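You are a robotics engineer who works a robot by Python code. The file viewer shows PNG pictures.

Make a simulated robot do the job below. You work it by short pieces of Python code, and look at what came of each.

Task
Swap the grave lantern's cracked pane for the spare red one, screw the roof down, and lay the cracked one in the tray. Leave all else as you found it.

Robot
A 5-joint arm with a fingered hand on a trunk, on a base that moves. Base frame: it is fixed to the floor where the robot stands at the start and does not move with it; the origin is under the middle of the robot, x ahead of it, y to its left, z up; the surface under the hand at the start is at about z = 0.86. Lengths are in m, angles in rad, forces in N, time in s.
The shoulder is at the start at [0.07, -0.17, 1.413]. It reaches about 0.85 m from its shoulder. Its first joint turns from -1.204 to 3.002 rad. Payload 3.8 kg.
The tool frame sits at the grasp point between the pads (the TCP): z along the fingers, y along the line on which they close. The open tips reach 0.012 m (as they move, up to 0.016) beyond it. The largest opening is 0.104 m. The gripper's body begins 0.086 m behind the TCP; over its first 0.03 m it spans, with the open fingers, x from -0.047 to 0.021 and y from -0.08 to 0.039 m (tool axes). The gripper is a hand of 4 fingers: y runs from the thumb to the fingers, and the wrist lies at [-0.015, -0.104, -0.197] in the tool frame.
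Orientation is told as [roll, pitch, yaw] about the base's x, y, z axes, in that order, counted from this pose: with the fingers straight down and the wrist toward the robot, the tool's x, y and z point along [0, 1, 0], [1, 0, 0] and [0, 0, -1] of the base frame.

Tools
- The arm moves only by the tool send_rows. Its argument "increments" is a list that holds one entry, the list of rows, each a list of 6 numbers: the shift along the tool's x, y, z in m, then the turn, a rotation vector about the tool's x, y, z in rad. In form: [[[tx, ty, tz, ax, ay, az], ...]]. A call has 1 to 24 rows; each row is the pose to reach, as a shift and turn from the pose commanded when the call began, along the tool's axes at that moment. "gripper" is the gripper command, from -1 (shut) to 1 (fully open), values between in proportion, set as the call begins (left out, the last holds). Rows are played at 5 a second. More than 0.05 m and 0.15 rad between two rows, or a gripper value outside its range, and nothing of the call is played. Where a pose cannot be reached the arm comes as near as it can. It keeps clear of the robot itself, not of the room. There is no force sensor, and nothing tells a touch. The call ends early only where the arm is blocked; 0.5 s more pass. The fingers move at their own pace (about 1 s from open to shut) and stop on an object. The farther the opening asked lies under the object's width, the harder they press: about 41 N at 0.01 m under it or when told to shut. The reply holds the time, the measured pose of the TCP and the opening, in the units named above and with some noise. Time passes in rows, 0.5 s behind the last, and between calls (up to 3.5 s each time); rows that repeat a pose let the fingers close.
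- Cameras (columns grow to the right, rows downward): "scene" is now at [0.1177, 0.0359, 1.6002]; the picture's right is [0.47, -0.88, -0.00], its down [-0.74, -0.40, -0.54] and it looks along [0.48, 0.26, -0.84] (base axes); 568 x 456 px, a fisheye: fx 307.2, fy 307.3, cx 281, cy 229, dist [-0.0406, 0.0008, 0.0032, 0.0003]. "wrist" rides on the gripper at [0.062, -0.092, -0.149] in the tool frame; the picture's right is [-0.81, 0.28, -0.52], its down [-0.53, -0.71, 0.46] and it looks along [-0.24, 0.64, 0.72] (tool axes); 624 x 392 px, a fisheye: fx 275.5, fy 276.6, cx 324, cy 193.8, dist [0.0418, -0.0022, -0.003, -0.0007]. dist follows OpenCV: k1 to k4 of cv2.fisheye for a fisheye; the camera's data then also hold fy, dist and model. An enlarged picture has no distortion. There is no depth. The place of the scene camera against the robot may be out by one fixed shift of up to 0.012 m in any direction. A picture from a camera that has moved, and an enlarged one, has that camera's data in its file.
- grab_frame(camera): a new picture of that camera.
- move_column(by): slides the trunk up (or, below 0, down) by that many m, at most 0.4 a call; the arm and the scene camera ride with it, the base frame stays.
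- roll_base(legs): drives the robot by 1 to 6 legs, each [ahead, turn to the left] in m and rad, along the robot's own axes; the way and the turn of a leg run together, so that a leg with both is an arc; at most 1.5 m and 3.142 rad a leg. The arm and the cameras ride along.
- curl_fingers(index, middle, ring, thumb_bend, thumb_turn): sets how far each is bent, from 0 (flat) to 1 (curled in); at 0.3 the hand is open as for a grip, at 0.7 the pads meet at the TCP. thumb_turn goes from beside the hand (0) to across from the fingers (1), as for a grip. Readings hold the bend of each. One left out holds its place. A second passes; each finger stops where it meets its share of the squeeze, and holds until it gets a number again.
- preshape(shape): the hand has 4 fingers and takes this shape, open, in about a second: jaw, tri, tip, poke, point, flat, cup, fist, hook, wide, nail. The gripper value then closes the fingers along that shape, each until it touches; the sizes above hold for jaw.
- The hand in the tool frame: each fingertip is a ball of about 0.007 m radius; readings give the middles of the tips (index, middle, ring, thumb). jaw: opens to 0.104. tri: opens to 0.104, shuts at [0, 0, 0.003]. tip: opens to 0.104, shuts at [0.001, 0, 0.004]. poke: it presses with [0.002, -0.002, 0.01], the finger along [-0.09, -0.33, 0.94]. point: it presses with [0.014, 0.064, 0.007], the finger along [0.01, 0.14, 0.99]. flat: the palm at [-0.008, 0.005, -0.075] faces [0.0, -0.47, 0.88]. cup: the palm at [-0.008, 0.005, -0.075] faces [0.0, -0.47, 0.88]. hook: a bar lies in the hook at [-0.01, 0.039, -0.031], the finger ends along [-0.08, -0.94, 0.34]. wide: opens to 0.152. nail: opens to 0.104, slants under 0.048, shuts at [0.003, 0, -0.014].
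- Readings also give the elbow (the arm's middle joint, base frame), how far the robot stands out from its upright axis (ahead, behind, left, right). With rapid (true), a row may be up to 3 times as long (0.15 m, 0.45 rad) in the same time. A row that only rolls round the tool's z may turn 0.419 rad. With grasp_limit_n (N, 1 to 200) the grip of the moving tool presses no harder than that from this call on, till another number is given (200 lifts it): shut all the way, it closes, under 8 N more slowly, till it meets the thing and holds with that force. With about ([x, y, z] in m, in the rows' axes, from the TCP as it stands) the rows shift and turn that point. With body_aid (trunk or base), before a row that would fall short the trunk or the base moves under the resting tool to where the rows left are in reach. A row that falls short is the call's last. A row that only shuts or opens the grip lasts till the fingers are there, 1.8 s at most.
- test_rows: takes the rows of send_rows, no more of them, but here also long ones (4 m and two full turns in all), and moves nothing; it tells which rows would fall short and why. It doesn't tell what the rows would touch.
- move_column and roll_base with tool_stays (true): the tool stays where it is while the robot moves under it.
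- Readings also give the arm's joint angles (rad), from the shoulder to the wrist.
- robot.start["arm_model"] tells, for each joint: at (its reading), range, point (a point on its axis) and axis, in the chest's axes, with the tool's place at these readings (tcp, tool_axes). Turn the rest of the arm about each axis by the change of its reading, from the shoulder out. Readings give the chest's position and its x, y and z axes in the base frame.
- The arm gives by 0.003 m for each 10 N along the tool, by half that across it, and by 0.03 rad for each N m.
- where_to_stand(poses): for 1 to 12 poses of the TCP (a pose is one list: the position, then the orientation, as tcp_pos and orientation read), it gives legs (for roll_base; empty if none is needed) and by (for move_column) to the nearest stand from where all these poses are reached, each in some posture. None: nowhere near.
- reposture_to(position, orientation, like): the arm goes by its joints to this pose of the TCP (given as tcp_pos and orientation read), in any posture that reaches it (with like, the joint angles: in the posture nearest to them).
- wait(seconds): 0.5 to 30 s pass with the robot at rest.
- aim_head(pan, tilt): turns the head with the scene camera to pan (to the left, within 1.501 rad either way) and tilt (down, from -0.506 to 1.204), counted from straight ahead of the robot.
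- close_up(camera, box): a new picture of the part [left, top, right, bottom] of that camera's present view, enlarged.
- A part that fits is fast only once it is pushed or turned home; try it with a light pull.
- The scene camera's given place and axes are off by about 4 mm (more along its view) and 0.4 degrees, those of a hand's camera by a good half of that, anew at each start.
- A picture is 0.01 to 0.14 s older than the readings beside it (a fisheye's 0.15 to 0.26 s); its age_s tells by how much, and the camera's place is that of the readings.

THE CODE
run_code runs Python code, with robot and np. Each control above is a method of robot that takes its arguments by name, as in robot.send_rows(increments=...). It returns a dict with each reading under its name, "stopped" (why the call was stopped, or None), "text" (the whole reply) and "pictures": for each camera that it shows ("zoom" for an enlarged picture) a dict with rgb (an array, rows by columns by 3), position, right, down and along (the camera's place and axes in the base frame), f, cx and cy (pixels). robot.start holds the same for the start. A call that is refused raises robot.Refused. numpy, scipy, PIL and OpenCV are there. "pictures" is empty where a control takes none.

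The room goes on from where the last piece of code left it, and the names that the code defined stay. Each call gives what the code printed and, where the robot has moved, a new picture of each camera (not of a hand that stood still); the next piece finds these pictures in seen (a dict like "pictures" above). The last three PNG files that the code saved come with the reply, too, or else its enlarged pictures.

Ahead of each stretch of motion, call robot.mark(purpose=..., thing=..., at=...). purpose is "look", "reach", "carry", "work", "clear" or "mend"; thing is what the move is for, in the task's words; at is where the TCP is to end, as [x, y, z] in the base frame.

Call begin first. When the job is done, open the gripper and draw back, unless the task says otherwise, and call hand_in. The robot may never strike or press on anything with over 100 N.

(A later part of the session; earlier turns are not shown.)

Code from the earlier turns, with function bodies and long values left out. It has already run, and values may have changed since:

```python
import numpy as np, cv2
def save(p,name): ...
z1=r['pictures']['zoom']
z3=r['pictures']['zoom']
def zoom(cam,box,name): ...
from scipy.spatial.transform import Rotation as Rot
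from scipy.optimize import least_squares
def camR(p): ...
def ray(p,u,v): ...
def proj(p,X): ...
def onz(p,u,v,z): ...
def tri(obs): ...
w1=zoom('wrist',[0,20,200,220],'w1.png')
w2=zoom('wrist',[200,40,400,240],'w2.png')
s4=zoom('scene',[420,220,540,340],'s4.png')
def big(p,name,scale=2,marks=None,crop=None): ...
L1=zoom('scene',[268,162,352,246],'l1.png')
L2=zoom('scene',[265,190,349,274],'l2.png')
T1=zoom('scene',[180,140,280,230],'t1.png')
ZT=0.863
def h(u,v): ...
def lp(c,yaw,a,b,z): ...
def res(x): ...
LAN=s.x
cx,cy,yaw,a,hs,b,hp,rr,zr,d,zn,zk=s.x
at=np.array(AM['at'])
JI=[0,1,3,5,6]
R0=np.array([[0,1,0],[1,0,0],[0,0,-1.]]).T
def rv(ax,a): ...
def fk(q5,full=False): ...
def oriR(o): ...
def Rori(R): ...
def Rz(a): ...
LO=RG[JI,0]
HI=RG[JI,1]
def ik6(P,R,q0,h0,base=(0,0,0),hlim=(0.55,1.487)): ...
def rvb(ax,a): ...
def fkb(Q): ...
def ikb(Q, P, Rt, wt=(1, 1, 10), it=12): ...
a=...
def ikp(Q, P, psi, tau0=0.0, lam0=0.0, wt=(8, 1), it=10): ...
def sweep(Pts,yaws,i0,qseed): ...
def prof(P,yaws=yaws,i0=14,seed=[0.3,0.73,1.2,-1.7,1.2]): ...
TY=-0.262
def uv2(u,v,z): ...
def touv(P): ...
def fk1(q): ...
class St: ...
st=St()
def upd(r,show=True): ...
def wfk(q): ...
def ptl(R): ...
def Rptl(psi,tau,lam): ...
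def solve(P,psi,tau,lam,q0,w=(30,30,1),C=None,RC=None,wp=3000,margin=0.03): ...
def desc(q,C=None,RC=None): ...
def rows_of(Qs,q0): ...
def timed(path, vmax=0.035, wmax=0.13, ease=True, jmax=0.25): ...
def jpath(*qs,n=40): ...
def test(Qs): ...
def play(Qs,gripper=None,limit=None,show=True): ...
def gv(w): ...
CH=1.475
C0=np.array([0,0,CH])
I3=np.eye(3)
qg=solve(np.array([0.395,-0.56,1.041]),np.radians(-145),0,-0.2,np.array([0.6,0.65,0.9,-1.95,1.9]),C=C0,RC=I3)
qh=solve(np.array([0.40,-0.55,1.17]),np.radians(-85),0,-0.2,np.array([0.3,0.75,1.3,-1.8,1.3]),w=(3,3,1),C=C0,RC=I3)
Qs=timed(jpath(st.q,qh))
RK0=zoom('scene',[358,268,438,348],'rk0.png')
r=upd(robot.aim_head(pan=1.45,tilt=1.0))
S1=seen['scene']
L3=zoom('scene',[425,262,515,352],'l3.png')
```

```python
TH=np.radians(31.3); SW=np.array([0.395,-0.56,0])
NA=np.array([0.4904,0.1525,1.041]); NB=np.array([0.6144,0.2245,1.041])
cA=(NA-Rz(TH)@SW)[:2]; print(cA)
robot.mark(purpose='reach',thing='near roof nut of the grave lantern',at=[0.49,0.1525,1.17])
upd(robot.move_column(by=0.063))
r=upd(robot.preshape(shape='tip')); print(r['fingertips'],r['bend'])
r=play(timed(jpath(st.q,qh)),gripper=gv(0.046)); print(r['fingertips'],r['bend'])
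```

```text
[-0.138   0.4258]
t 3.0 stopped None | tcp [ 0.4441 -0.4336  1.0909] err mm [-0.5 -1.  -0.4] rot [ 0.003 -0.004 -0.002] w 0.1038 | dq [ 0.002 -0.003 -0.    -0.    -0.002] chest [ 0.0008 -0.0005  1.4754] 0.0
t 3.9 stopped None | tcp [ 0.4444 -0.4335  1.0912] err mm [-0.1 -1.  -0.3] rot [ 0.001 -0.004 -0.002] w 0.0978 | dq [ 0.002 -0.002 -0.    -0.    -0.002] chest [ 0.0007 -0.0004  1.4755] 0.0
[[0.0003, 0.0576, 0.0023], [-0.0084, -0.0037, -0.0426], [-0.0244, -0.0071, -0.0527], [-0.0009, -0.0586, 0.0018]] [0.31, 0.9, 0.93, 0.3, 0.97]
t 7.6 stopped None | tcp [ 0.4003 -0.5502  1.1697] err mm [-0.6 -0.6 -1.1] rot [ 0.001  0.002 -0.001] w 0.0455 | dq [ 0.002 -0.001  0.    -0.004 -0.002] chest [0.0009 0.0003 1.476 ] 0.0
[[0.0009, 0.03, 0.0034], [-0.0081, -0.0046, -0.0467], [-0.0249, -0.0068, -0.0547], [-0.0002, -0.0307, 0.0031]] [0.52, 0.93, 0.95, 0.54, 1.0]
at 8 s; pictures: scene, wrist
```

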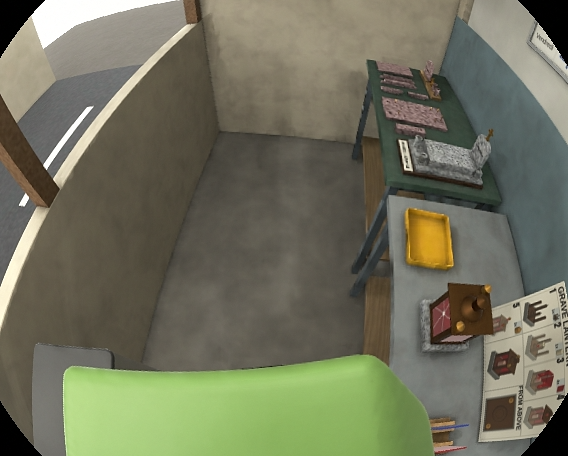

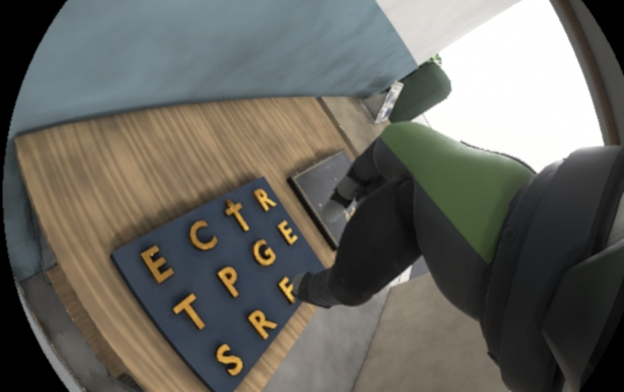

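```python
L4=zoom('scene',[415,275,505,365],'l4.png')
def wrap(a): return (a+np.pi)%(2*np.pi)-np.pi
def arc_to(T,back=False):
    dv=np.array(T[:2])-st.C[:2]; al=wrap(np.arctan2(dv[1],dv[0])-st.th-(np.pi if back else 0)); c=np.linalg.norm(dv)
    L=c*al/np.sin(al) if abs(al)>1e-6 else c
    return [float(-L if back else L),float(2*al)]
def rob(P): return st.RC.T@(np.array(P)-st.C)
r=upd(robot.roll_base(legs=[[0,float(np.arctan2(cA[1],cA[0]))]])); print(r['robot x, y, heading'])
lg=arc_to(cA); print(lg)
r=upd(robot.roll_base(legs=[lg])); print(r['robot x, y, heading'])
dv=NA[:2]-st.C[:2]; th=np.arctan2(dv[1],dv[0])-np.arctan2(SW[1],SW[0]); print(np.degrees(th),np.linalg.norm(dv),np.linalg.norm(SW))
r=upd(robot.roll_base(legs=[[0,float(wrap(th-st.th))]])); print(r['robot x, y, heading'],rob(NA))
r=upd(robot.aim_head(pan=-0.75,tilt=0.8))
```

```text
t 12.4 stopped None | tcp [0.4    0.5507 1.1706] err mm [-0.8 -0.2 -0.2] rot [-0.001 -0.     0.002] w 0.0455 | dq [ 0.002  0.001  0.    -0.002 -0.004] chest [0.0012 0.0007 1.476 ] 107.97
[-0.0009, -0.0025, 1.881]
[0.44731165912798665, 0.005656510196198283]
t 15.3 stopped None | tcp [0.2589 0.9746 1.1714] err mm [-0.4  0.1  0.2] rot [-0.001 -0.     0.002] w 0.0455 | dq [ 0.002  0.001  0.    -0.002 -0.004] chest [-0.1373  0.4217  1.4756] 108.27
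[-0.1374, 0.4275, 1.888]
31.589586387732567 0.6829904318509887 0.6852919086053768
t 19.1 stopped None | tcp [0.4886 0.16   1.1718] err mm [-0.3  1.3  0.9] rot [-0.003  0.     0.005] w 0.0455 | dq [ 0.002  0.001  0.002 -0.002 -0.005] chest [-0.1374  0.4235  1.476 ] 31.06
[-0.1388, 0.4241, 0.548] [ 0.3981 -0.5561 -0.4349]
t 21.6 stopped None | tcp [0.4887 0.16   1.1718] err mm [-0.3  1.1  1. ] rot [-0.003  0.     0.004] w 0.0455 | dq [ 0.002  0.001  0.002 -0.002 -0.005] chest [-0.1376  0.4231  1.476 ] 31.11
at 22 s; pictures: scene, wrist, l4.png
```

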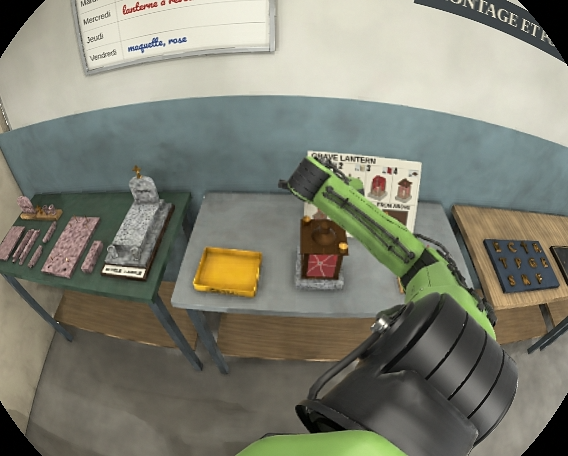

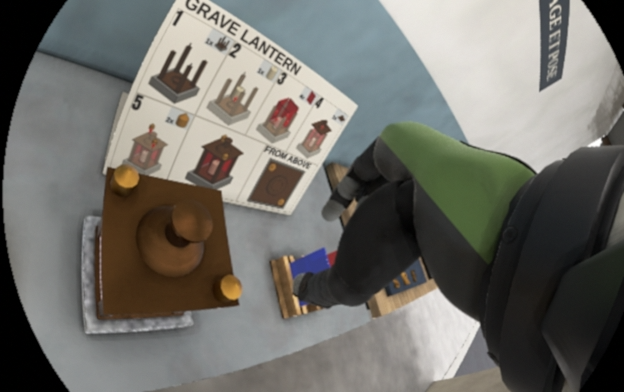

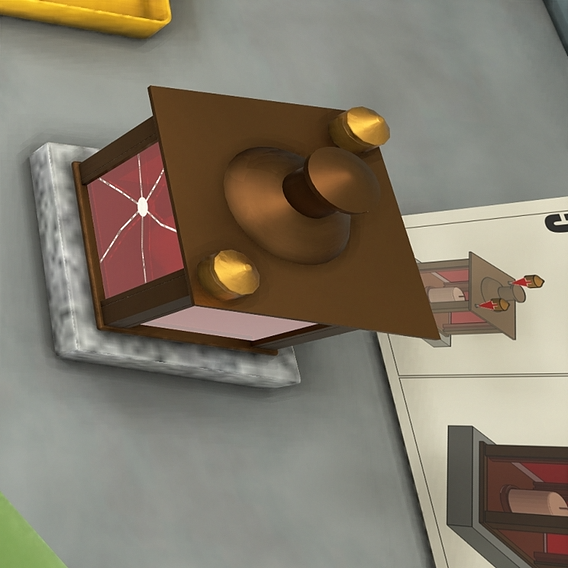

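```python
def snap(cam,box,name,scale=2,marks=None):
    r=robot.close_up(camera=cam,box=[float(b) for b in box]); z=r['pictures']['zoom']; z['cam']=cam
    z['rd']={k:r[k] for k in ('tcp_pos','orientation','joint angles','chest position','chest axes','fingertips','head pan, tilt') if k in r}
    if not z['rd']: z['rd']={k:st.r[k] for k in ('tcp_pos','orientation','joint angles','chest position','chest axes','fingertips','head pan, tilt')}
    big(z,name,scale,marks); return z
def look(cam,X,half,name,scale=2,marks=None):
    p=robot.grab_frame(camera=cam)['pictures'][cam]; u,v=proj(p,X); H,W=p['rgb'].shape[:2]
    u=np.clip(u,half,W-half); v=np.clip(v,half,H-half)
    return snap(cam,[u-half,v-half,u+half,v+half],name,scale,marks)
L5=snap('scene',[280,210,364,294],'l5.png')
L6=snap('wrist',[90,160,260,330],'l6.png')
wbz=snap('scene',[75,0,285,90],'wbz.png',1)
print(L6['rd'],{a:b for a,b in L6.items() if a not in('rgb','rd')})
```

```text
{'tcp_pos': [0.4887, 0.16, 1.1718], 'orientation': [-0.249, -0.205, -0.853], 'joint angles': [0.168, 0.894, 0.0, 1.808, 0.0, -1.979, 1.175], 'chest position': [-0.1376, 0.4231, 1.476], 'chest axes': [[0.8562, 0.5167, 0.0], [-0.5167, 0.8562, 0.0003], [0.0002, -0.0002, 1.0]], 'fingertips': [[0.0009, 0.03, 0.0034], [-0.0081, -0.0046, -0.0467], [-0.0249, -0.0068, -0.0547], [-0.0002, -0.0307, 0.0031]], 'head pan, tilt': [-0.749, 0.799]} {'position': array([0.4858, 0.3106, 1.2802]), 'right': array([-0.4097, -0.5304,  0.7421]), 'down': array([-0.8928,  0.0664, -0.4456]), 'along': array([ 0.187 , -0.8451, -0.5007]), 'f': 641.2, 'cx': 775.9, 'cy': 137.5, 'age_s': 0.161, 'cam': 'wrist'}
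at 22 s; pictures: l5.png, l6.png, wbz.png
```

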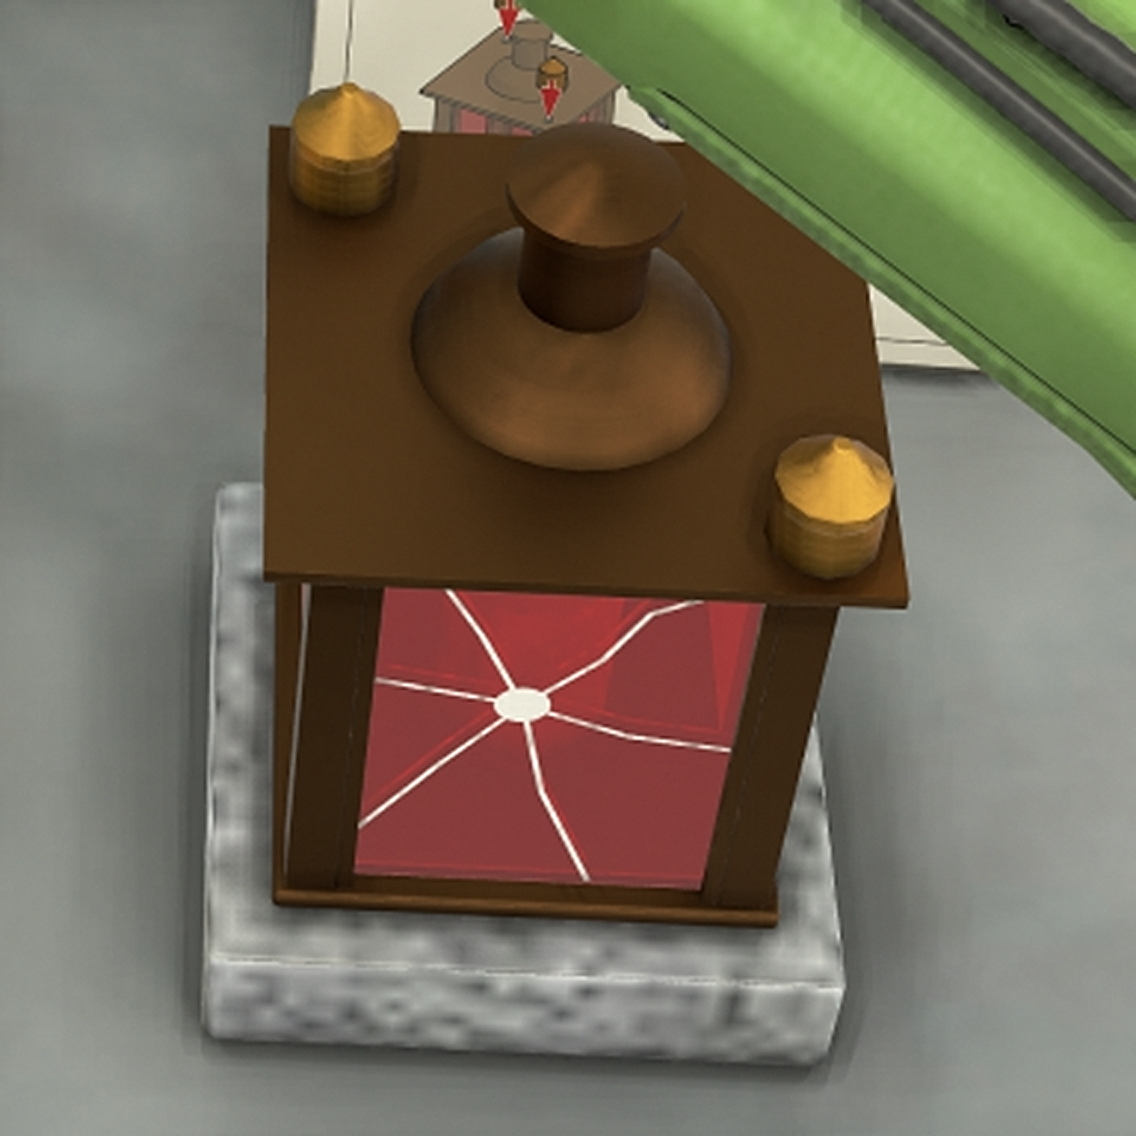

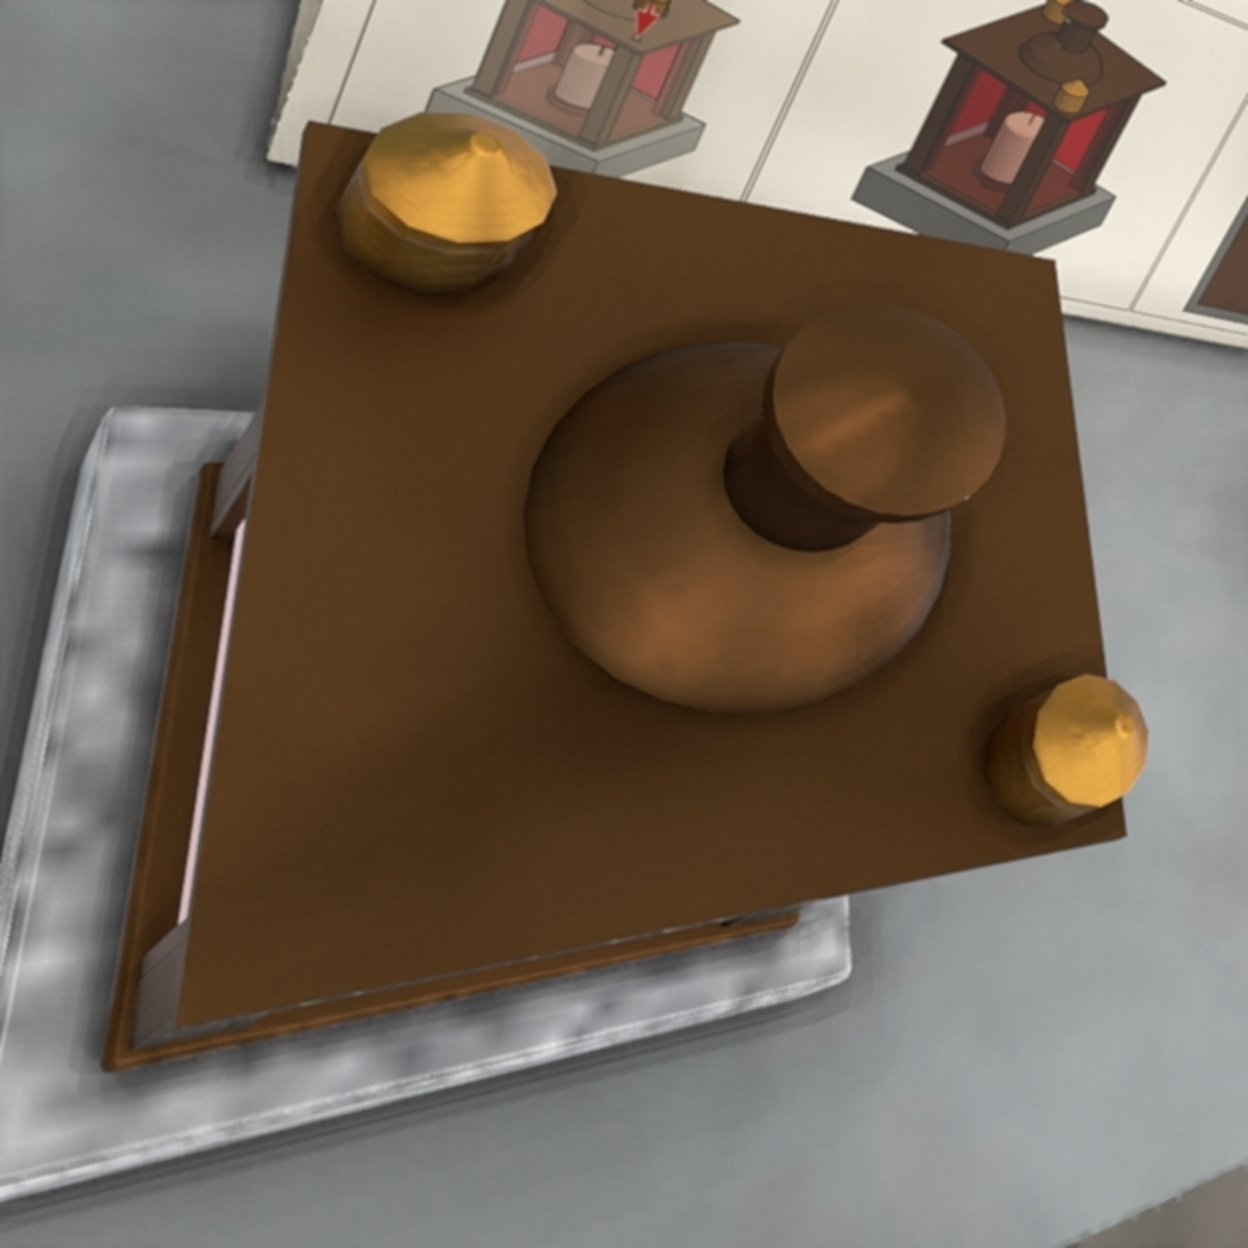

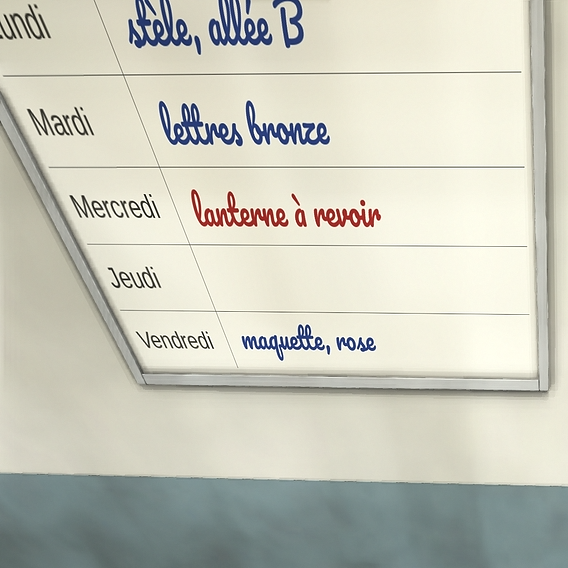

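```python
for z_,th_ in ((L1,0.),(L2,0.),(L3,0.),(L4,0.),(z3,0.),(RK0,0.),(T1,0.),(z1,0.),(s4,0.)): z_['cam']='scene'; z_['th']=th_
for z_ in (w1,w2): z_['cam']='wrist'
L5['th']=st.th
PAR=dict(cx=cx,cy=cy,yaw=yaw,a=a,hs=hs,b=b,hp=hp,rr=rr,zr=zr,d=d,zA=zn,zB=zn,zt=ZT,rx=0.,ry=0.,ryaw=0.)
CAL=dict(sp=np.zeros(3),sr=np.zeros(3),sf=np.zeros(3),wp=np.zeros(3),wr=np.zeros(3))
def cor(p,cal=None):
    cal=CAL if cal is None else cal; R=camR(p); o=dict(p)
    if p['cam']=='scene':
        pos=np.array(p['position'])+R@cal['sp']+Rz(p.get('th',0.))@cal['sf']; R2=R@Rot.from_rotvec(cal['sr']).as_matrix()
    else:
        pos=np.array(p['position'])+R@cal['wp']; R2=R@Rot.from_rotvec(cal['wr']).as_matrix()
    o['position']=pos; o['right'],o['down'],o['along']=R2.T; return o
def LP(P,a_,b_,z_): return lp((P['cx'],P['cy']),P['yaw'],a_,b_,z_)
SG={'nl':(-1,1),'nr':(-1,-1),'fl':(1,1),'fr':(1,-1)}
def pt(P,name):
    k=name.split('_')
    if k[0]=='roof': s_=SG[k[1]]; return lp((P['cx']+P['rx'],P['cy']+P['ry']),P['yaw']+P['ryaw'],s_[0]*P['rr'],s_[1]*P['rr'],P['zr'])
    if k[0]=='stone': s_=SG[k[1]]; return LP(P,s_[0]*P['a'],s_[1]*P['a'],P['hs'])
    if k[0]=='foot': s_=SG[k[1]]; return LP(P,s_[0]*P['a'],s_[1]*P['a'],P['zt'])
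    if k[0]=='plate': s_=SG[k[1]]; return LP(P,s_[0]*P['b'],s_[1]*P['b'],P['hp'])
    if name=='A': return LP(P,-P['d'],-P['d'],P['zA'])
    if name=='B': return LP(P,P['d'],P['d'],P['zB'])
    return np.array([P[name+'.x'],P[name+'.y'],P[name+'.z']])
OBS=[]
def add(p,scale=2,**kw):
    for n,uv in kw.items():
        sg=uv[2] if len(uv)>2 else (0.7 if n.split('_')[0] in('roof','A','B') else 1.5)
        OBS.append((p,n,np.array([(uv[0]+.5)/scale-.5,(uv[1]+.5)/scale-.5]),sg))
add(L1,roof_nl=(43,503),roof_nr=(620,934),roof_fr=(1097,480),A=(624,720),B=(550,85))
add(L2,foot_nr=(593,1040,3),foot_nl=(60,612,3),stone_nl=(57,527),stone_nr=(604,962),stone_fr=(1062,498),plate_nl=(160,503),plate_nr=(597,850),plate_fr=(967,484))
add(L3,roof_nl=(318,204),roof_nr=(427,659),roof_fr=(955,731),A=(541,580),B=(812,270),stone_nl=(88,336),stone_nr=(157,770),stone_fr=(630,830))
add(L5,roof_fl=(270,126),roof_nl=(264,572),roof_nr=(908,599),B=(349,88),A=(840,444),stone_nl=(209,958),stone_nr=(844,987),foot_nl=(205,1036,3),foot_nr=(831,1066,3),stone_fl=(220,483),plate_nl=(275,893),plate_nr=(778,914))
add(L6,roof_fl=(308,121),roof_fr=(1055,261),roof_nr=(1126,835),roof_nl=(178,1027),B=(485,146),A=(1124,725),stone_fl=(110,408),stone_nr=(851,972),plate_nl=(108,1066,3),plate_nr=(798,920,3),plate_fl=(205,464,3))
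def addfree(name,X):
    for k,v in zip('xyz',X): PAR[name+'.'+k]=float(v)
addfree('tc',[0.7724,-0.4728,0.864]); add(s4,1,tc=(327,205)); add(w2,1,tc=(444,344))
addfree('cb',[0.6,-0.2,0.865]); add(s4,1,cb=(45,224)); add(w1,1,cb=(214,259))
PRI=dict(sp=[.002,.002,.004],sr=[.004]*3,sf=[.005]*3,wp=[.0012,.0012,.0024],wr=[.0025]*3)
EXTRA=[]
def bundle(verbose=True):
    keys=list(PAR); ck=list(CAL); ims=[]
    for p,_,_,_ in OBS:
        if not any(p is q for q in ims): ims.append(p)
    def un(x):
        P=dict(zip(keys,x)); n=len(keys); cal={k:x[n+3*i:n+3*i+3] for i,k in enumerate(ck)}
        return P,cal,x[n+15:].reshape(-1,6)
    def f(x):
        P,cal,nz=un(x); cs=[]
        for p,e in zip(ims,nz):
            c=cor(p,cal); c['position']=c['position']+e[:3]; R=Rot.from_rotvec(e[3:]).as_matrix()@np.array([c['right'],c['down'],c['along']]).T
            cs.append((c,R))
        o=[]
        for p,n,uv,sg in OBS:
            c,R=cs[[i for i,q in enumerate(ims) if q is p][0]]; X=R.T@(pt(P,n)-c['position'])
            o.append((np.array([c['cx']+c['f']*X[0]/X[2],c['cy']+c['f']*X[1]/X[2]])-uv)/sg)
        o+= [cal[k]/np.array(PRI[k]) for k in ck]
        o.append((nz/np.array([.0005]*3+[.0007]*3)).ravel()); o.append(np.array([P['rx']/.0005,P['ry']/.0005,P['ryaw']/.005]))
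        for g in EXTRA: o.append(np.atleast_1d(g(P,cal)))
        return np.concatenate(o)
    x0=np.r_[[PAR[k] for k in keys],np.concatenate([CAL[k] for k in ck]),np.zeros(6*len(ims))]
    s=least_squares(f,x0,x_scale=1e-3,loss='soft_l1',f_scale=2.0,max_nfev=25)
    P,cal,nz=un(s.x); PAR.update({k:float(v) for k,v in P.items()}); CAL.update({k:v.copy() for k,v in cal.items()})
    sd=np.sqrt(np.diag(np.linalg.pinv(s.jac.T@s.jac)))
    if verbose:
        print({k:'%.4f±%.1f'%(PAR[k],sd[i]*1000) for i,k in enumerate(keys)}); print({k:np.round(v*1000,1) for k,v in CAL.items()})
        rs=s.fun[:2*len(OBS)].reshape(-1,2); print('rms',np.sqrt((rs**2).mean()),'worst',[(OBS[i][1],i,np.round(rs[i],1)) for i in np.argsort(-np.abs(rs).max(1))[:4]]); print('image shifts',np.round(np.abs(nz).max(0)*1000,2))
bundle(); print(pt(PAR,'A'),pt(PAR,'B'))
```

```text
{'cx': '0.9423±752.5', 'cy': '-0.1959±554.5', 'yaw': '0.3327±304.8', 'a': '0.2742±309.2', 'hs': '0.2116±2032.0', 'b': '0.1734±188.9', 'hp': '0.7624±1566.5', 'rr': '0.2202±240.3', 'zr': '0.9157±1440.9', 'd': '0.1652±184.8', 'zA': '0.9259±1431.3', 'zB': '1.0794±1344.6', 'zt': '0.7766±1666.6', 'rx': '0.0004±0.6', 'ry': '0.0045±4.9', 'ryaw': '-0.1988±192.3', 'tc.x': '0.8266±12075.7', 'tc.y': '-0.5400±5196.4', 'tc.z': '0.9643±12130.3', 'cb.x': '0.6253±2414.0', 'cb.y': '-0.2551±2309.5', 'cb.z': '0.8889±6901.4'}
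{'sp': array([-367. , -298.4, -819.7]), 'sr': array([-743.7,  569.8,  -15.8]), 'sf': array([-177.6,  927.7,  736.3]), 'wp': array([ 121.8, -138.2,   -6.8]), 'wr': array([194.3,  -1.6, -17.1])}
rms 114.62495957818015 worst [('tc', np.int64(44), array([-323.7, -219.8])), ('stone_nl', np.int64(26), array([ 318.8, -124.4])), ('roof_nr', np.int64(23), array([-309.9,  200.2])), ('A', np.int64(25), array([-294.7,  257.6]))]
image shifts [ 465.53  186.29  604.85  579.36 1825.   1316.53]
[ 0.8401 -0.4061  0.9259] [1.0445 0.0142 1.0794]
at 22 s; pictures: none, as the robot has not moved
```

```python
PAR.update(dict(zip(['cx','cy','yaw','a','hs','b','hp','rr','zr','d','zA'],LAN[:11]))); PAR.update(zB=LAN[10],zt=ZT,rx=0.,ry=0.,ryaw=0.)
addfree('tc',[0.7724,-0.4728,0.864]); addfree('cb',[0.6,-0.2,0.865])
for k in CAL: CAL[k]=np.zeros(3)
print([(n,np.round(proj(p,pt(PAR,n))-uv)) for p,n,uv,sg in OBS][::3])
bundle(); print(pt(PAR,'A'),pt(PAR,'B'))
```

```text
[('roof_nl', array([-0.,  0.])), ('A', array([-1.,  0.])), ('foot_nl', array([ 2., -1.])), ('stone_fr', array([ 1., -0.])), ('plate_fr', array([ 0., -1.])), ('roof_fr', array([12.,  3.])), ('stone_nl', array([8., 0.])), ('roof_fl', array([-3.,  5.])), ('B', array([-3.,  5.])), ('stone_nr', array([-2.,  4.])), ('stone_fl', array([-2.,  4.])), ('roof_fl', array([ 7., -3.])), ('roof_nl', array([  8., -13.])), ('stone_fl', array([ 8., -6.])), ('plate_nr', array([ 3., -5.])), ('tc', array([-1.,  0.]))]
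{'cx': '0.5504±1.4', 'cy': '0.1897±1.9', 'yaw': '-0.2535±2.4', 'a': '0.0740±0.2', 'hs': '0.8955±2.0', 'b': '0.0590±0.3', 'hp': '0.9024±2.0', 'rr': '0.0678±0.2', 'zr': '1.0310±1.7', 'd': '0.0508±0.2', 'zA': '1.0597±1.7', 'zB': '1.0603±1.7', 'zt': '0.8622±2.4', 'rx': '0.0002±0.2', 'ry': '-0.0001±0.1', 'ryaw': '-0.0024±1.7', 'tc.x': '0.7737±6.7', 'tc.y': '-0.4739±2.7', 'tc.z': '0.8637±5.6', 'cb.x': '0.5991±3.5', 'cb.y': '-0.2009±2.5', 'cb.z': '0.8647±4.9'}
{'sp': array([ 0.2,  2.3, -5.6]), 'sr': array([-0.6, -0.8, -4.1]), 'sf': array([ 0.6,  2.1, -0.7]), 'wp': array([ 0.1, -0.1,  0.3]), 'wr': array([-0.9,  0.5, -0.2])}
rms 0.6028630378465033 worst [('roof_fr', np.int64(2), array([-0.1, -2.2])), ('stone_nr', np.int64(19), array([ 0.6, -2.2])), ('A', np.int64(16), array([ 1.7, -0.5])), ('roof_fr', np.int64(15), array([-1.4,  1.5]))]
image shifts [0.14 0.03 0.15 0.19 0.18 0.2 ]
[0.4885 0.1532 1.0597] [0.6124 0.2261 1.0603]
at 22 s; pictures: none, as the robot has not moved
```

```python
def tool2w(v,P=None,R=None):
    P=st.P if P is None else P; R=st.R if R is None else R
    return P+R@np.array(v,float)
def ballmarks(p,X,r_=0.007,n=28):
    o=np.array(p['position']); dd=(X-o)/np.linalg.norm(X-o); e1=np.cross(dd,[0,0,1.]); e1/=np.linalg.norm(e1); e2=np.cross(dd,e1)
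    return [X+r_*(np.cos(t)*e1+np.sin(t)*e2) for t in np.linspace(0,2*np.pi,n,endpoint=False)]
F1=snap('wrist',[270,170,410,310],'f1.png')
ft=st.r['fingertips']
big(cor(F1),'f1.png',2,marks=ballmarks(F1,tool2w(ft[0]))+ballmarks(F1,tool2w(ft[3]))+[tool2w([0,0,0.003])])
print(ft, st.R.T@(F1['position']-st.P))
```

```text
[[0.0009, 0.03, 0.0034], [-0.0081, -0.0046, -0.0467], [-0.0249, -0.0068, -0.0547], [-0.0002, -0.0307, 0.0031]] [ 0.0619 -0.0909 -0.1495]
at 22 s; pictures: f1.png
```

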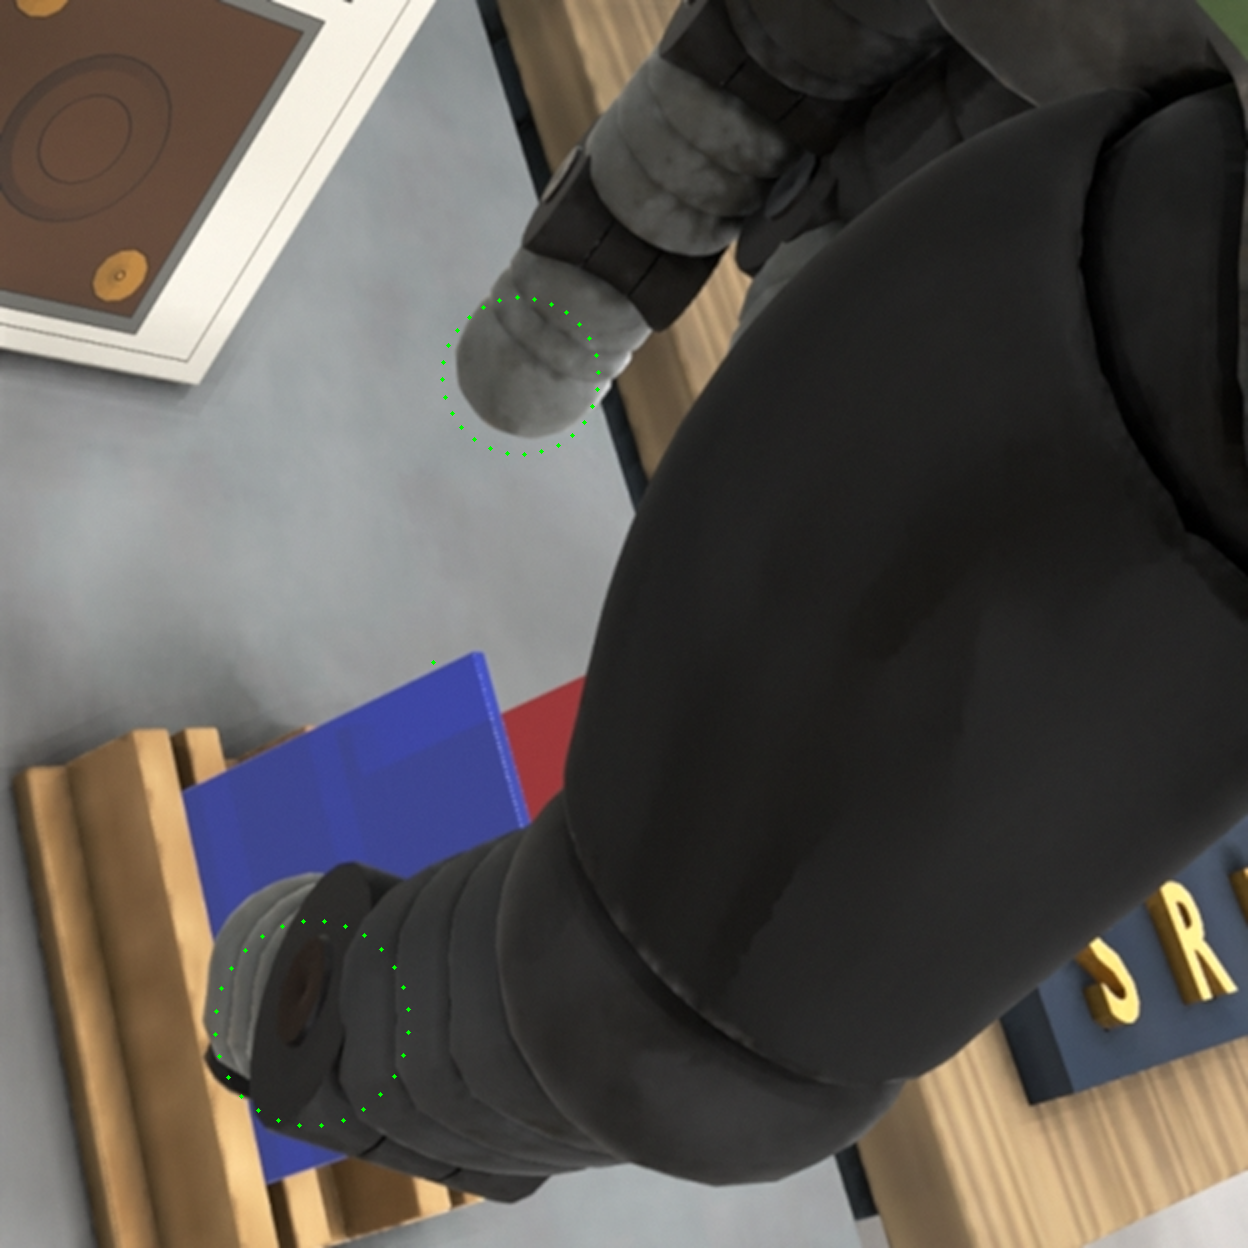

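```python
def on_tool_x(p,u,v,x0=0.):
    o,dd=ray(p,u,v); o=st.R.T@(o-st.P); dd=st.R.T@dd; return o+dd*(x0-o[0])/dd[0]
for n,uv in dict(thumb_dist=(400,1010),thumb_dist_out=(500,1200),IP=(650,1000),IP_out=(760,1185),IP_out2=(900,1100),prox=(900,650),prox_out=(1100,930),prox_out2=(1247,810),prox_in=(640,510),idx_tip=(530,370),DIP=(610,250),DIP_out=(545,190),mid=(690,150),mid_out=(600,120),PIP=(790,40),PIP_out=(680,10)).items():
    print(n,on_tool_x(F1,*h(*uv)))
HS=snap('scene',[270,130,400,260],'hs.png')
Wf=robot.grab_frame(camera='wrist')['pictures']['wrist']
for n,uv in dict(knuckle_out=(385,127),knuckle=(400,150),PIPo=(352,157),back=(470,140),th_o=(415,258),th_o2=(390,283)).items(): print(n,on_tool_x(Wf,*uv))
big(Wf,'wf.png',3,crop=(250,90,624,392))
```

```text
thumb_dist [ 0.     -0.0328 -0.0112]
thumb_dist_out [ 0.     -0.0485 -0.0321]
IP [ 0.     -0.0388 -0.043 ]
IP_out [ 0.     -0.0511 -0.057 ]
IP_out2 [-0.     -0.0486 -0.0666]
prox [ 0.     -0.0221 -0.0602]
prox_out [ 0.     -0.0431 -0.0784]
prox_out2 [ 0.     -0.0396 -0.0864]
prox_in [ 0.      0.0031 -0.0249]
idx_tip [0.     0.0319 0.0043]
DIP [ 0.      0.0415 -0.0045]
DIP_out [-0.      0.0628  0.0167]
mid [-0.      0.0477 -0.0145]
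mid_out [0.     0.0676 0.0086]
PIP [-0.      0.0526 -0.0275]
PIP_out [-0.      0.0763 -0.0022]
knuckle_out [ 0.      0.0945 -0.0453]
knuckle [ 0.      0.0434 -0.0683]
PIPo [ 0.      0.0955 -0.0002]
back [-0.      0.0076 -0.1158]
th_o [ 0.     -0.0375 -0.0872]
th_o2 [-0.     -0.0445 -0.0754]
at 22 s; pictures: hs.png, wf.png
```

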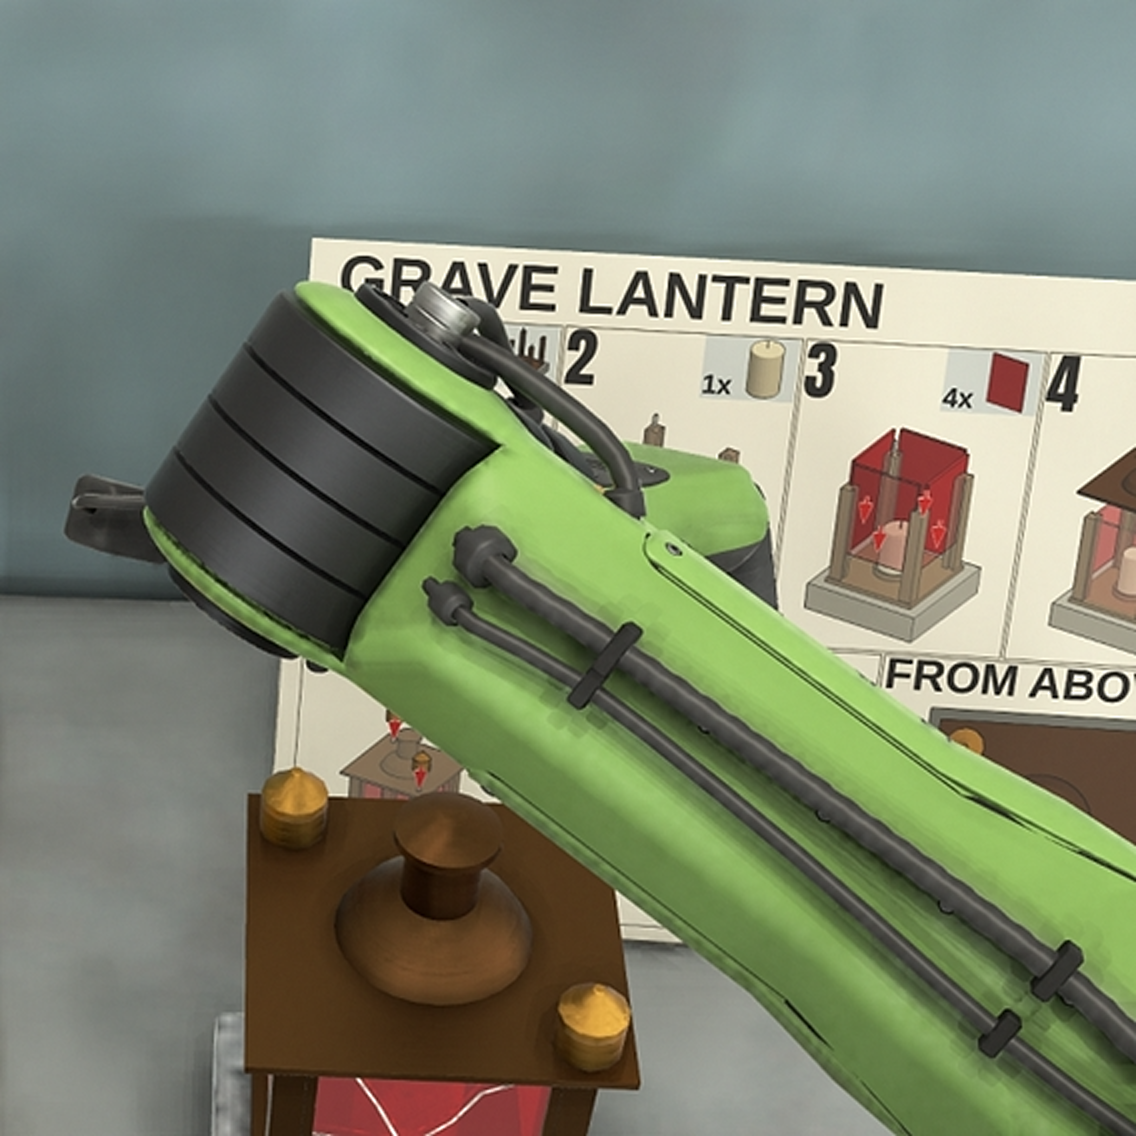

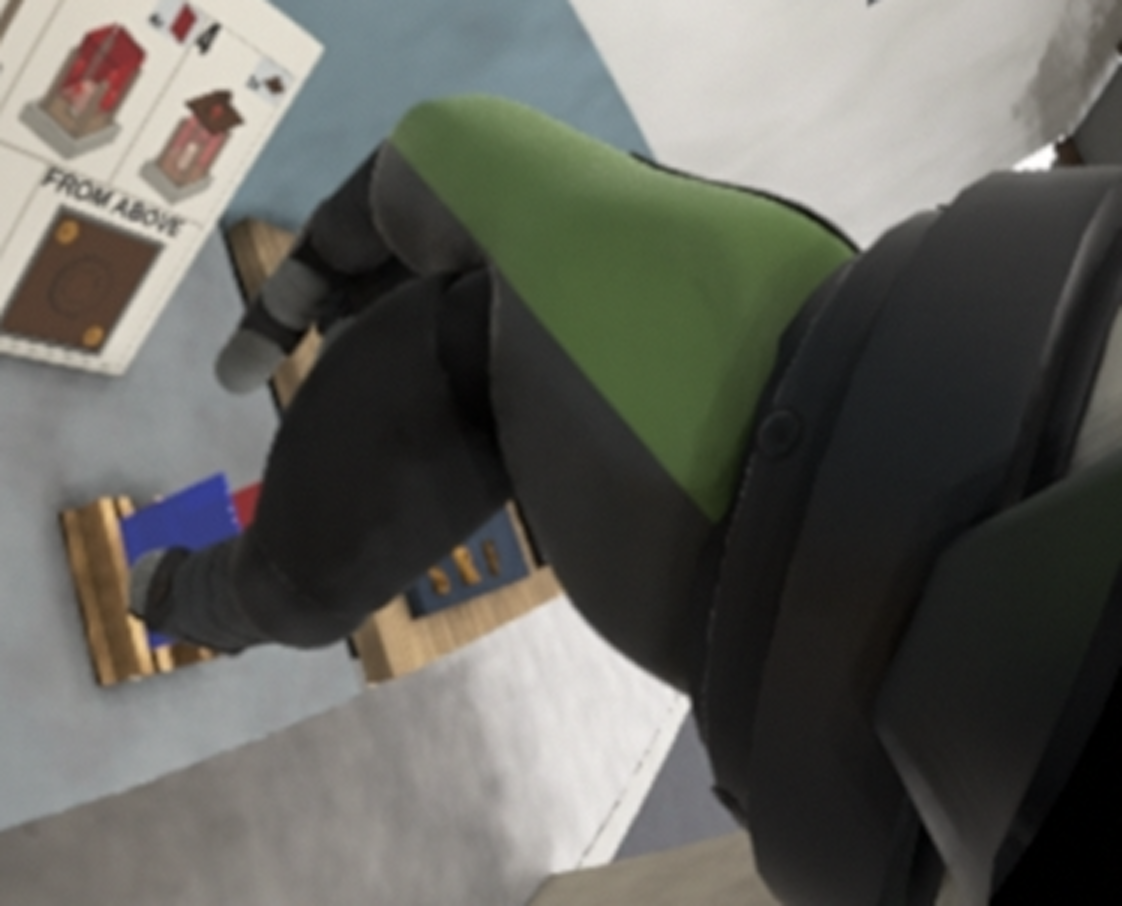

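```python
GP=np.array([0.0004,0.,0.0035])
def solveG(P,psi,tau,lam,q0,w=(30,30,1),G=GP,C=None,RC=None,margin=0.02):
    C=st.C if C is None else C; RC=st.RC if RC is None else RC
    def f(q):
        p,R=fk1(q); a=ptl(RC@R); d=a-np.array([psi,tau,lam]); d[0]=wrap(d[0])
        return np.r_[(C+RC@(p+R@G)-P)*5000,d*np.array(w),1e-3*(q-q0)]
    return least_squares(f,np.clip(q0,LO+margin+1e-6,HI-margin-1e-6),bounds=(LO+margin,HI-margin)).x
def handballs(w,shape='tip'):
    k=0.046-w
    ch=[[(0.001,w/2+.007,.0035,.007),(0.002,w/2+.0185,-.005,.008),(0.004,.05-k*.25,-.029,.009),(0.008,.03,-.075,.012)],
        [(0,-w/2-.007,.003,.008),(0,-.04+k*.3,-.04,.0125),(0,-.025,-.075,.02)]]
    if shape=='tip':
        ch+=[[(-.008,-.005,-.047,.007),(-.011,.025,-.035,.009),(-.011,.03,-.075,.012)],[(-.025,-.007,-.055,.007),(-.028,.022,-.04,.009),(-.03,.028,-.075,.012)]]
    else:
        ch+=[[(x+dx,y,z+dz,r_) for x,y,z,r_ in ch[0]] for dx,dz in ((-.012,0),(-.029,-.003))]
    ch+=[[(.062,-.092,-.149,.02),(0,-.06,-.13,.035)]]
    o=[]
    for c in ch:
        c=np.array(c)
        for i in range(len(c)-1): o+=list(np.linspace(c[i],c[i+1],7))
    return np.array(o)
def knobclear(q,w,C=None,RC=None):
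    C=st.C if C is None else C; RC=st.RC if RC is None else RC
    p,R=fk1(q); B=handballs(w); X=C+(p+B[:,:3]@R.T)@RC.T
    rad=np.hypot(X[:,0]-PAR['cx'],X[:,1]-PAR['cy']); zz=X[:,2]-PAR['zr']
    prof_=np.array([(0.0355,0),(0.033,0.008),(0.025,0.016),(0.014,0.022),(0.014,0.04),(0.019,0.046),(0.019,0.05),(0.01,0.055),(0,0.059)])
    pr=np.concatenate([np.linspace(prof_[i],prof_[i+1],5) for i in range(len(prof_)-1)])
    return (np.hypot(rad[:,None]-pr[:,0],zz[:,None]-pr[:,1]).min(1)-B[:,3]).min()
NA=pt(PAR,'A'); NA[2]=PAR['zr']+0.011; print(NA,rob(NA))
q=np.array([0.2,0.75,1.4,-1.8,1.0])
for ps in range(0,-131,-10):
    q=solveG(NA,np.radians(ps),0,-0.3,q); print(ps,desc(q),round(knobclear(q,0.038),4),round(knobclear(q,0.022),4))
```

```text
[0.4885 0.1532 1.042 ] [ 0.3966 -0.5547 -0.4338]
0 P [0.4885 0.1548 1.0451] yaw/tau/lean [ -0.   -0.  -33.7] q [-0.11   0.831  1.693 -1.327  0.55 ] -0.0082 -0.0056
-10 P [0.4887 0.1546 1.0452] yaw/tau/lean [-10.   -0.  -30.5] q [-0.033  0.8    1.643 -1.432  0.639] -0.0069 -0.0052
-20 P [0.4889 0.1544 1.0453] yaw/tau/lean [-20.   -0.  -27.4] q [ 0.034  0.776  1.59  -1.522  0.744] -0.0002 0.0002
-30 P [0.489  0.1542 1.0454] yaw/tau/lean [-30.   -0.  -24.4] q [ 0.094  0.758  1.535 -1.601  0.859] 0.0078 0.0076
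-40 P [0.4891 0.1539 1.0454] yaw/tau/lean [-40.   -0.  -21.5] q [ 0.149  0.743  1.479 -1.672  0.982] 0.0167 0.0164
-50 P [0.489  0.1537 1.0455] yaw/tau/lean [-50.   -0.  -18.9] q [ 0.2    0.731  1.421 -1.736  1.11 ] 0.0257 0.0252
-60 P [0.489  0.1535 1.0455] yaw/tau/lean [-60.    0.  -16.6] q [ 0.251  0.719  1.36  -1.795  1.24 ] 0.0309 0.0303
-70 P [0.4889 0.1534 1.0455] yaw/tau/lean [-70.    0.  -14.5] q [ 0.302  0.708  1.293 -1.85   1.372] 0.0281 0.0276
-80 P [0.4889 0.1533 1.0455] yaw/tau/lean [-80.   0. -13.] q [ 0.358  0.696  1.215 -1.9    1.501] 0.0246 0.0245
-90 P [0.4888 0.1532 1.0455] yaw/tau/lean [-90.    0.  -12.1] q [ 0.424  0.684  1.118 -1.944  1.624] 0.0202 0.0205
-100 P [0.4888 0.1532 1.0455] yaw/tau/lean [-100.     0.   -12.2] q [ 0.507  0.673  0.987 -1.976  1.736] 0.0148 0.0159
-110 P [0.4888 0.1531 1.0455] yaw/tau/lean [-110.     0.   -13.2] q [ 0.613  0.665  0.808 -1.986  1.838] 0.0092 0.0113
-120 P [0.4889 0.153  1.0455] yaw/tau/lean [-120.     0.   -13.9] q [ 0.737  0.663  0.591 -1.96   1.946] 0.0044 0.0079
-130 P [0.4888 0.153  1.0455] yaw/tau/lean [-130.     0.   -12.8] q [ 0.858  0.666  0.377 -1.903  2.081] 0.0025 0.0068
at 22 s; pictures: none, as the robot has not moved
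```

```python
qpre=solveG(NA+[0,0,0.032],np.radians(-85),0,-0.25,st.q,w=(10,10,1),margin=0.03); print(desc(qpre))
Qs=timed(jpath(st.q,qpre),vmax=0.025)
print([round(knobclear(q,0.046),3) for q in Qs],test(Qs))
robot.mark(purpose='reach',thing='near roof nut',at=[float(v) for v in NA+[0,0,0.003]])
r=play(Qs)
L7=look('wrist',pt(PAR,'A')+[0.04,0.03,-0.02],110,'l7.png')
L7b=look('wrist',pt(PAR,'A'),50,'l7b.png')
print({n:np.round(proj(cor(L7),pt(PAR,n))*2+.5) for n in ('A','B','roof_nl','roof_nr','roof_fr','roof_fl')},np.round(proj(cor(L7b),pt(PAR,'A'))*2+.5))
```

```text
P [0.4884 0.1535 1.0775] yaw/tau/lean [-83.8  -4.1  -5.2] q [ 0.288  0.737  1.405 -1.977  1.655]
[np.float64(0.086), np.float64(0.07), np.float64(0.056), np.float64(0.045), np.float64(0.039), np.float64(0.037)] every row is in reach
t 23.3 stopped None | tcp [0.4878 0.1533 1.0777] err mm [-0.4 -0.1  0.1] rot [-0.002  0.003  0.005] w 0.0455 | dq [-0.002  0.001  0.003 -0.002 -0.004] chest [-0.1378  0.4231  1.476 ] 31.11
{'A': array([1103.,  473.]), 'B': array([-78., 297.]), 'roof_nl': array([ 469., 1313.]), 'roof_nr': array([1120.,  531.]), 'roof_fr': array([691.,   3.]), 'roof_fl': array([-365.,  360.])} [636. 589.]
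at 23 s; pictures: scene, wrist, l7.png, l7b.png
```

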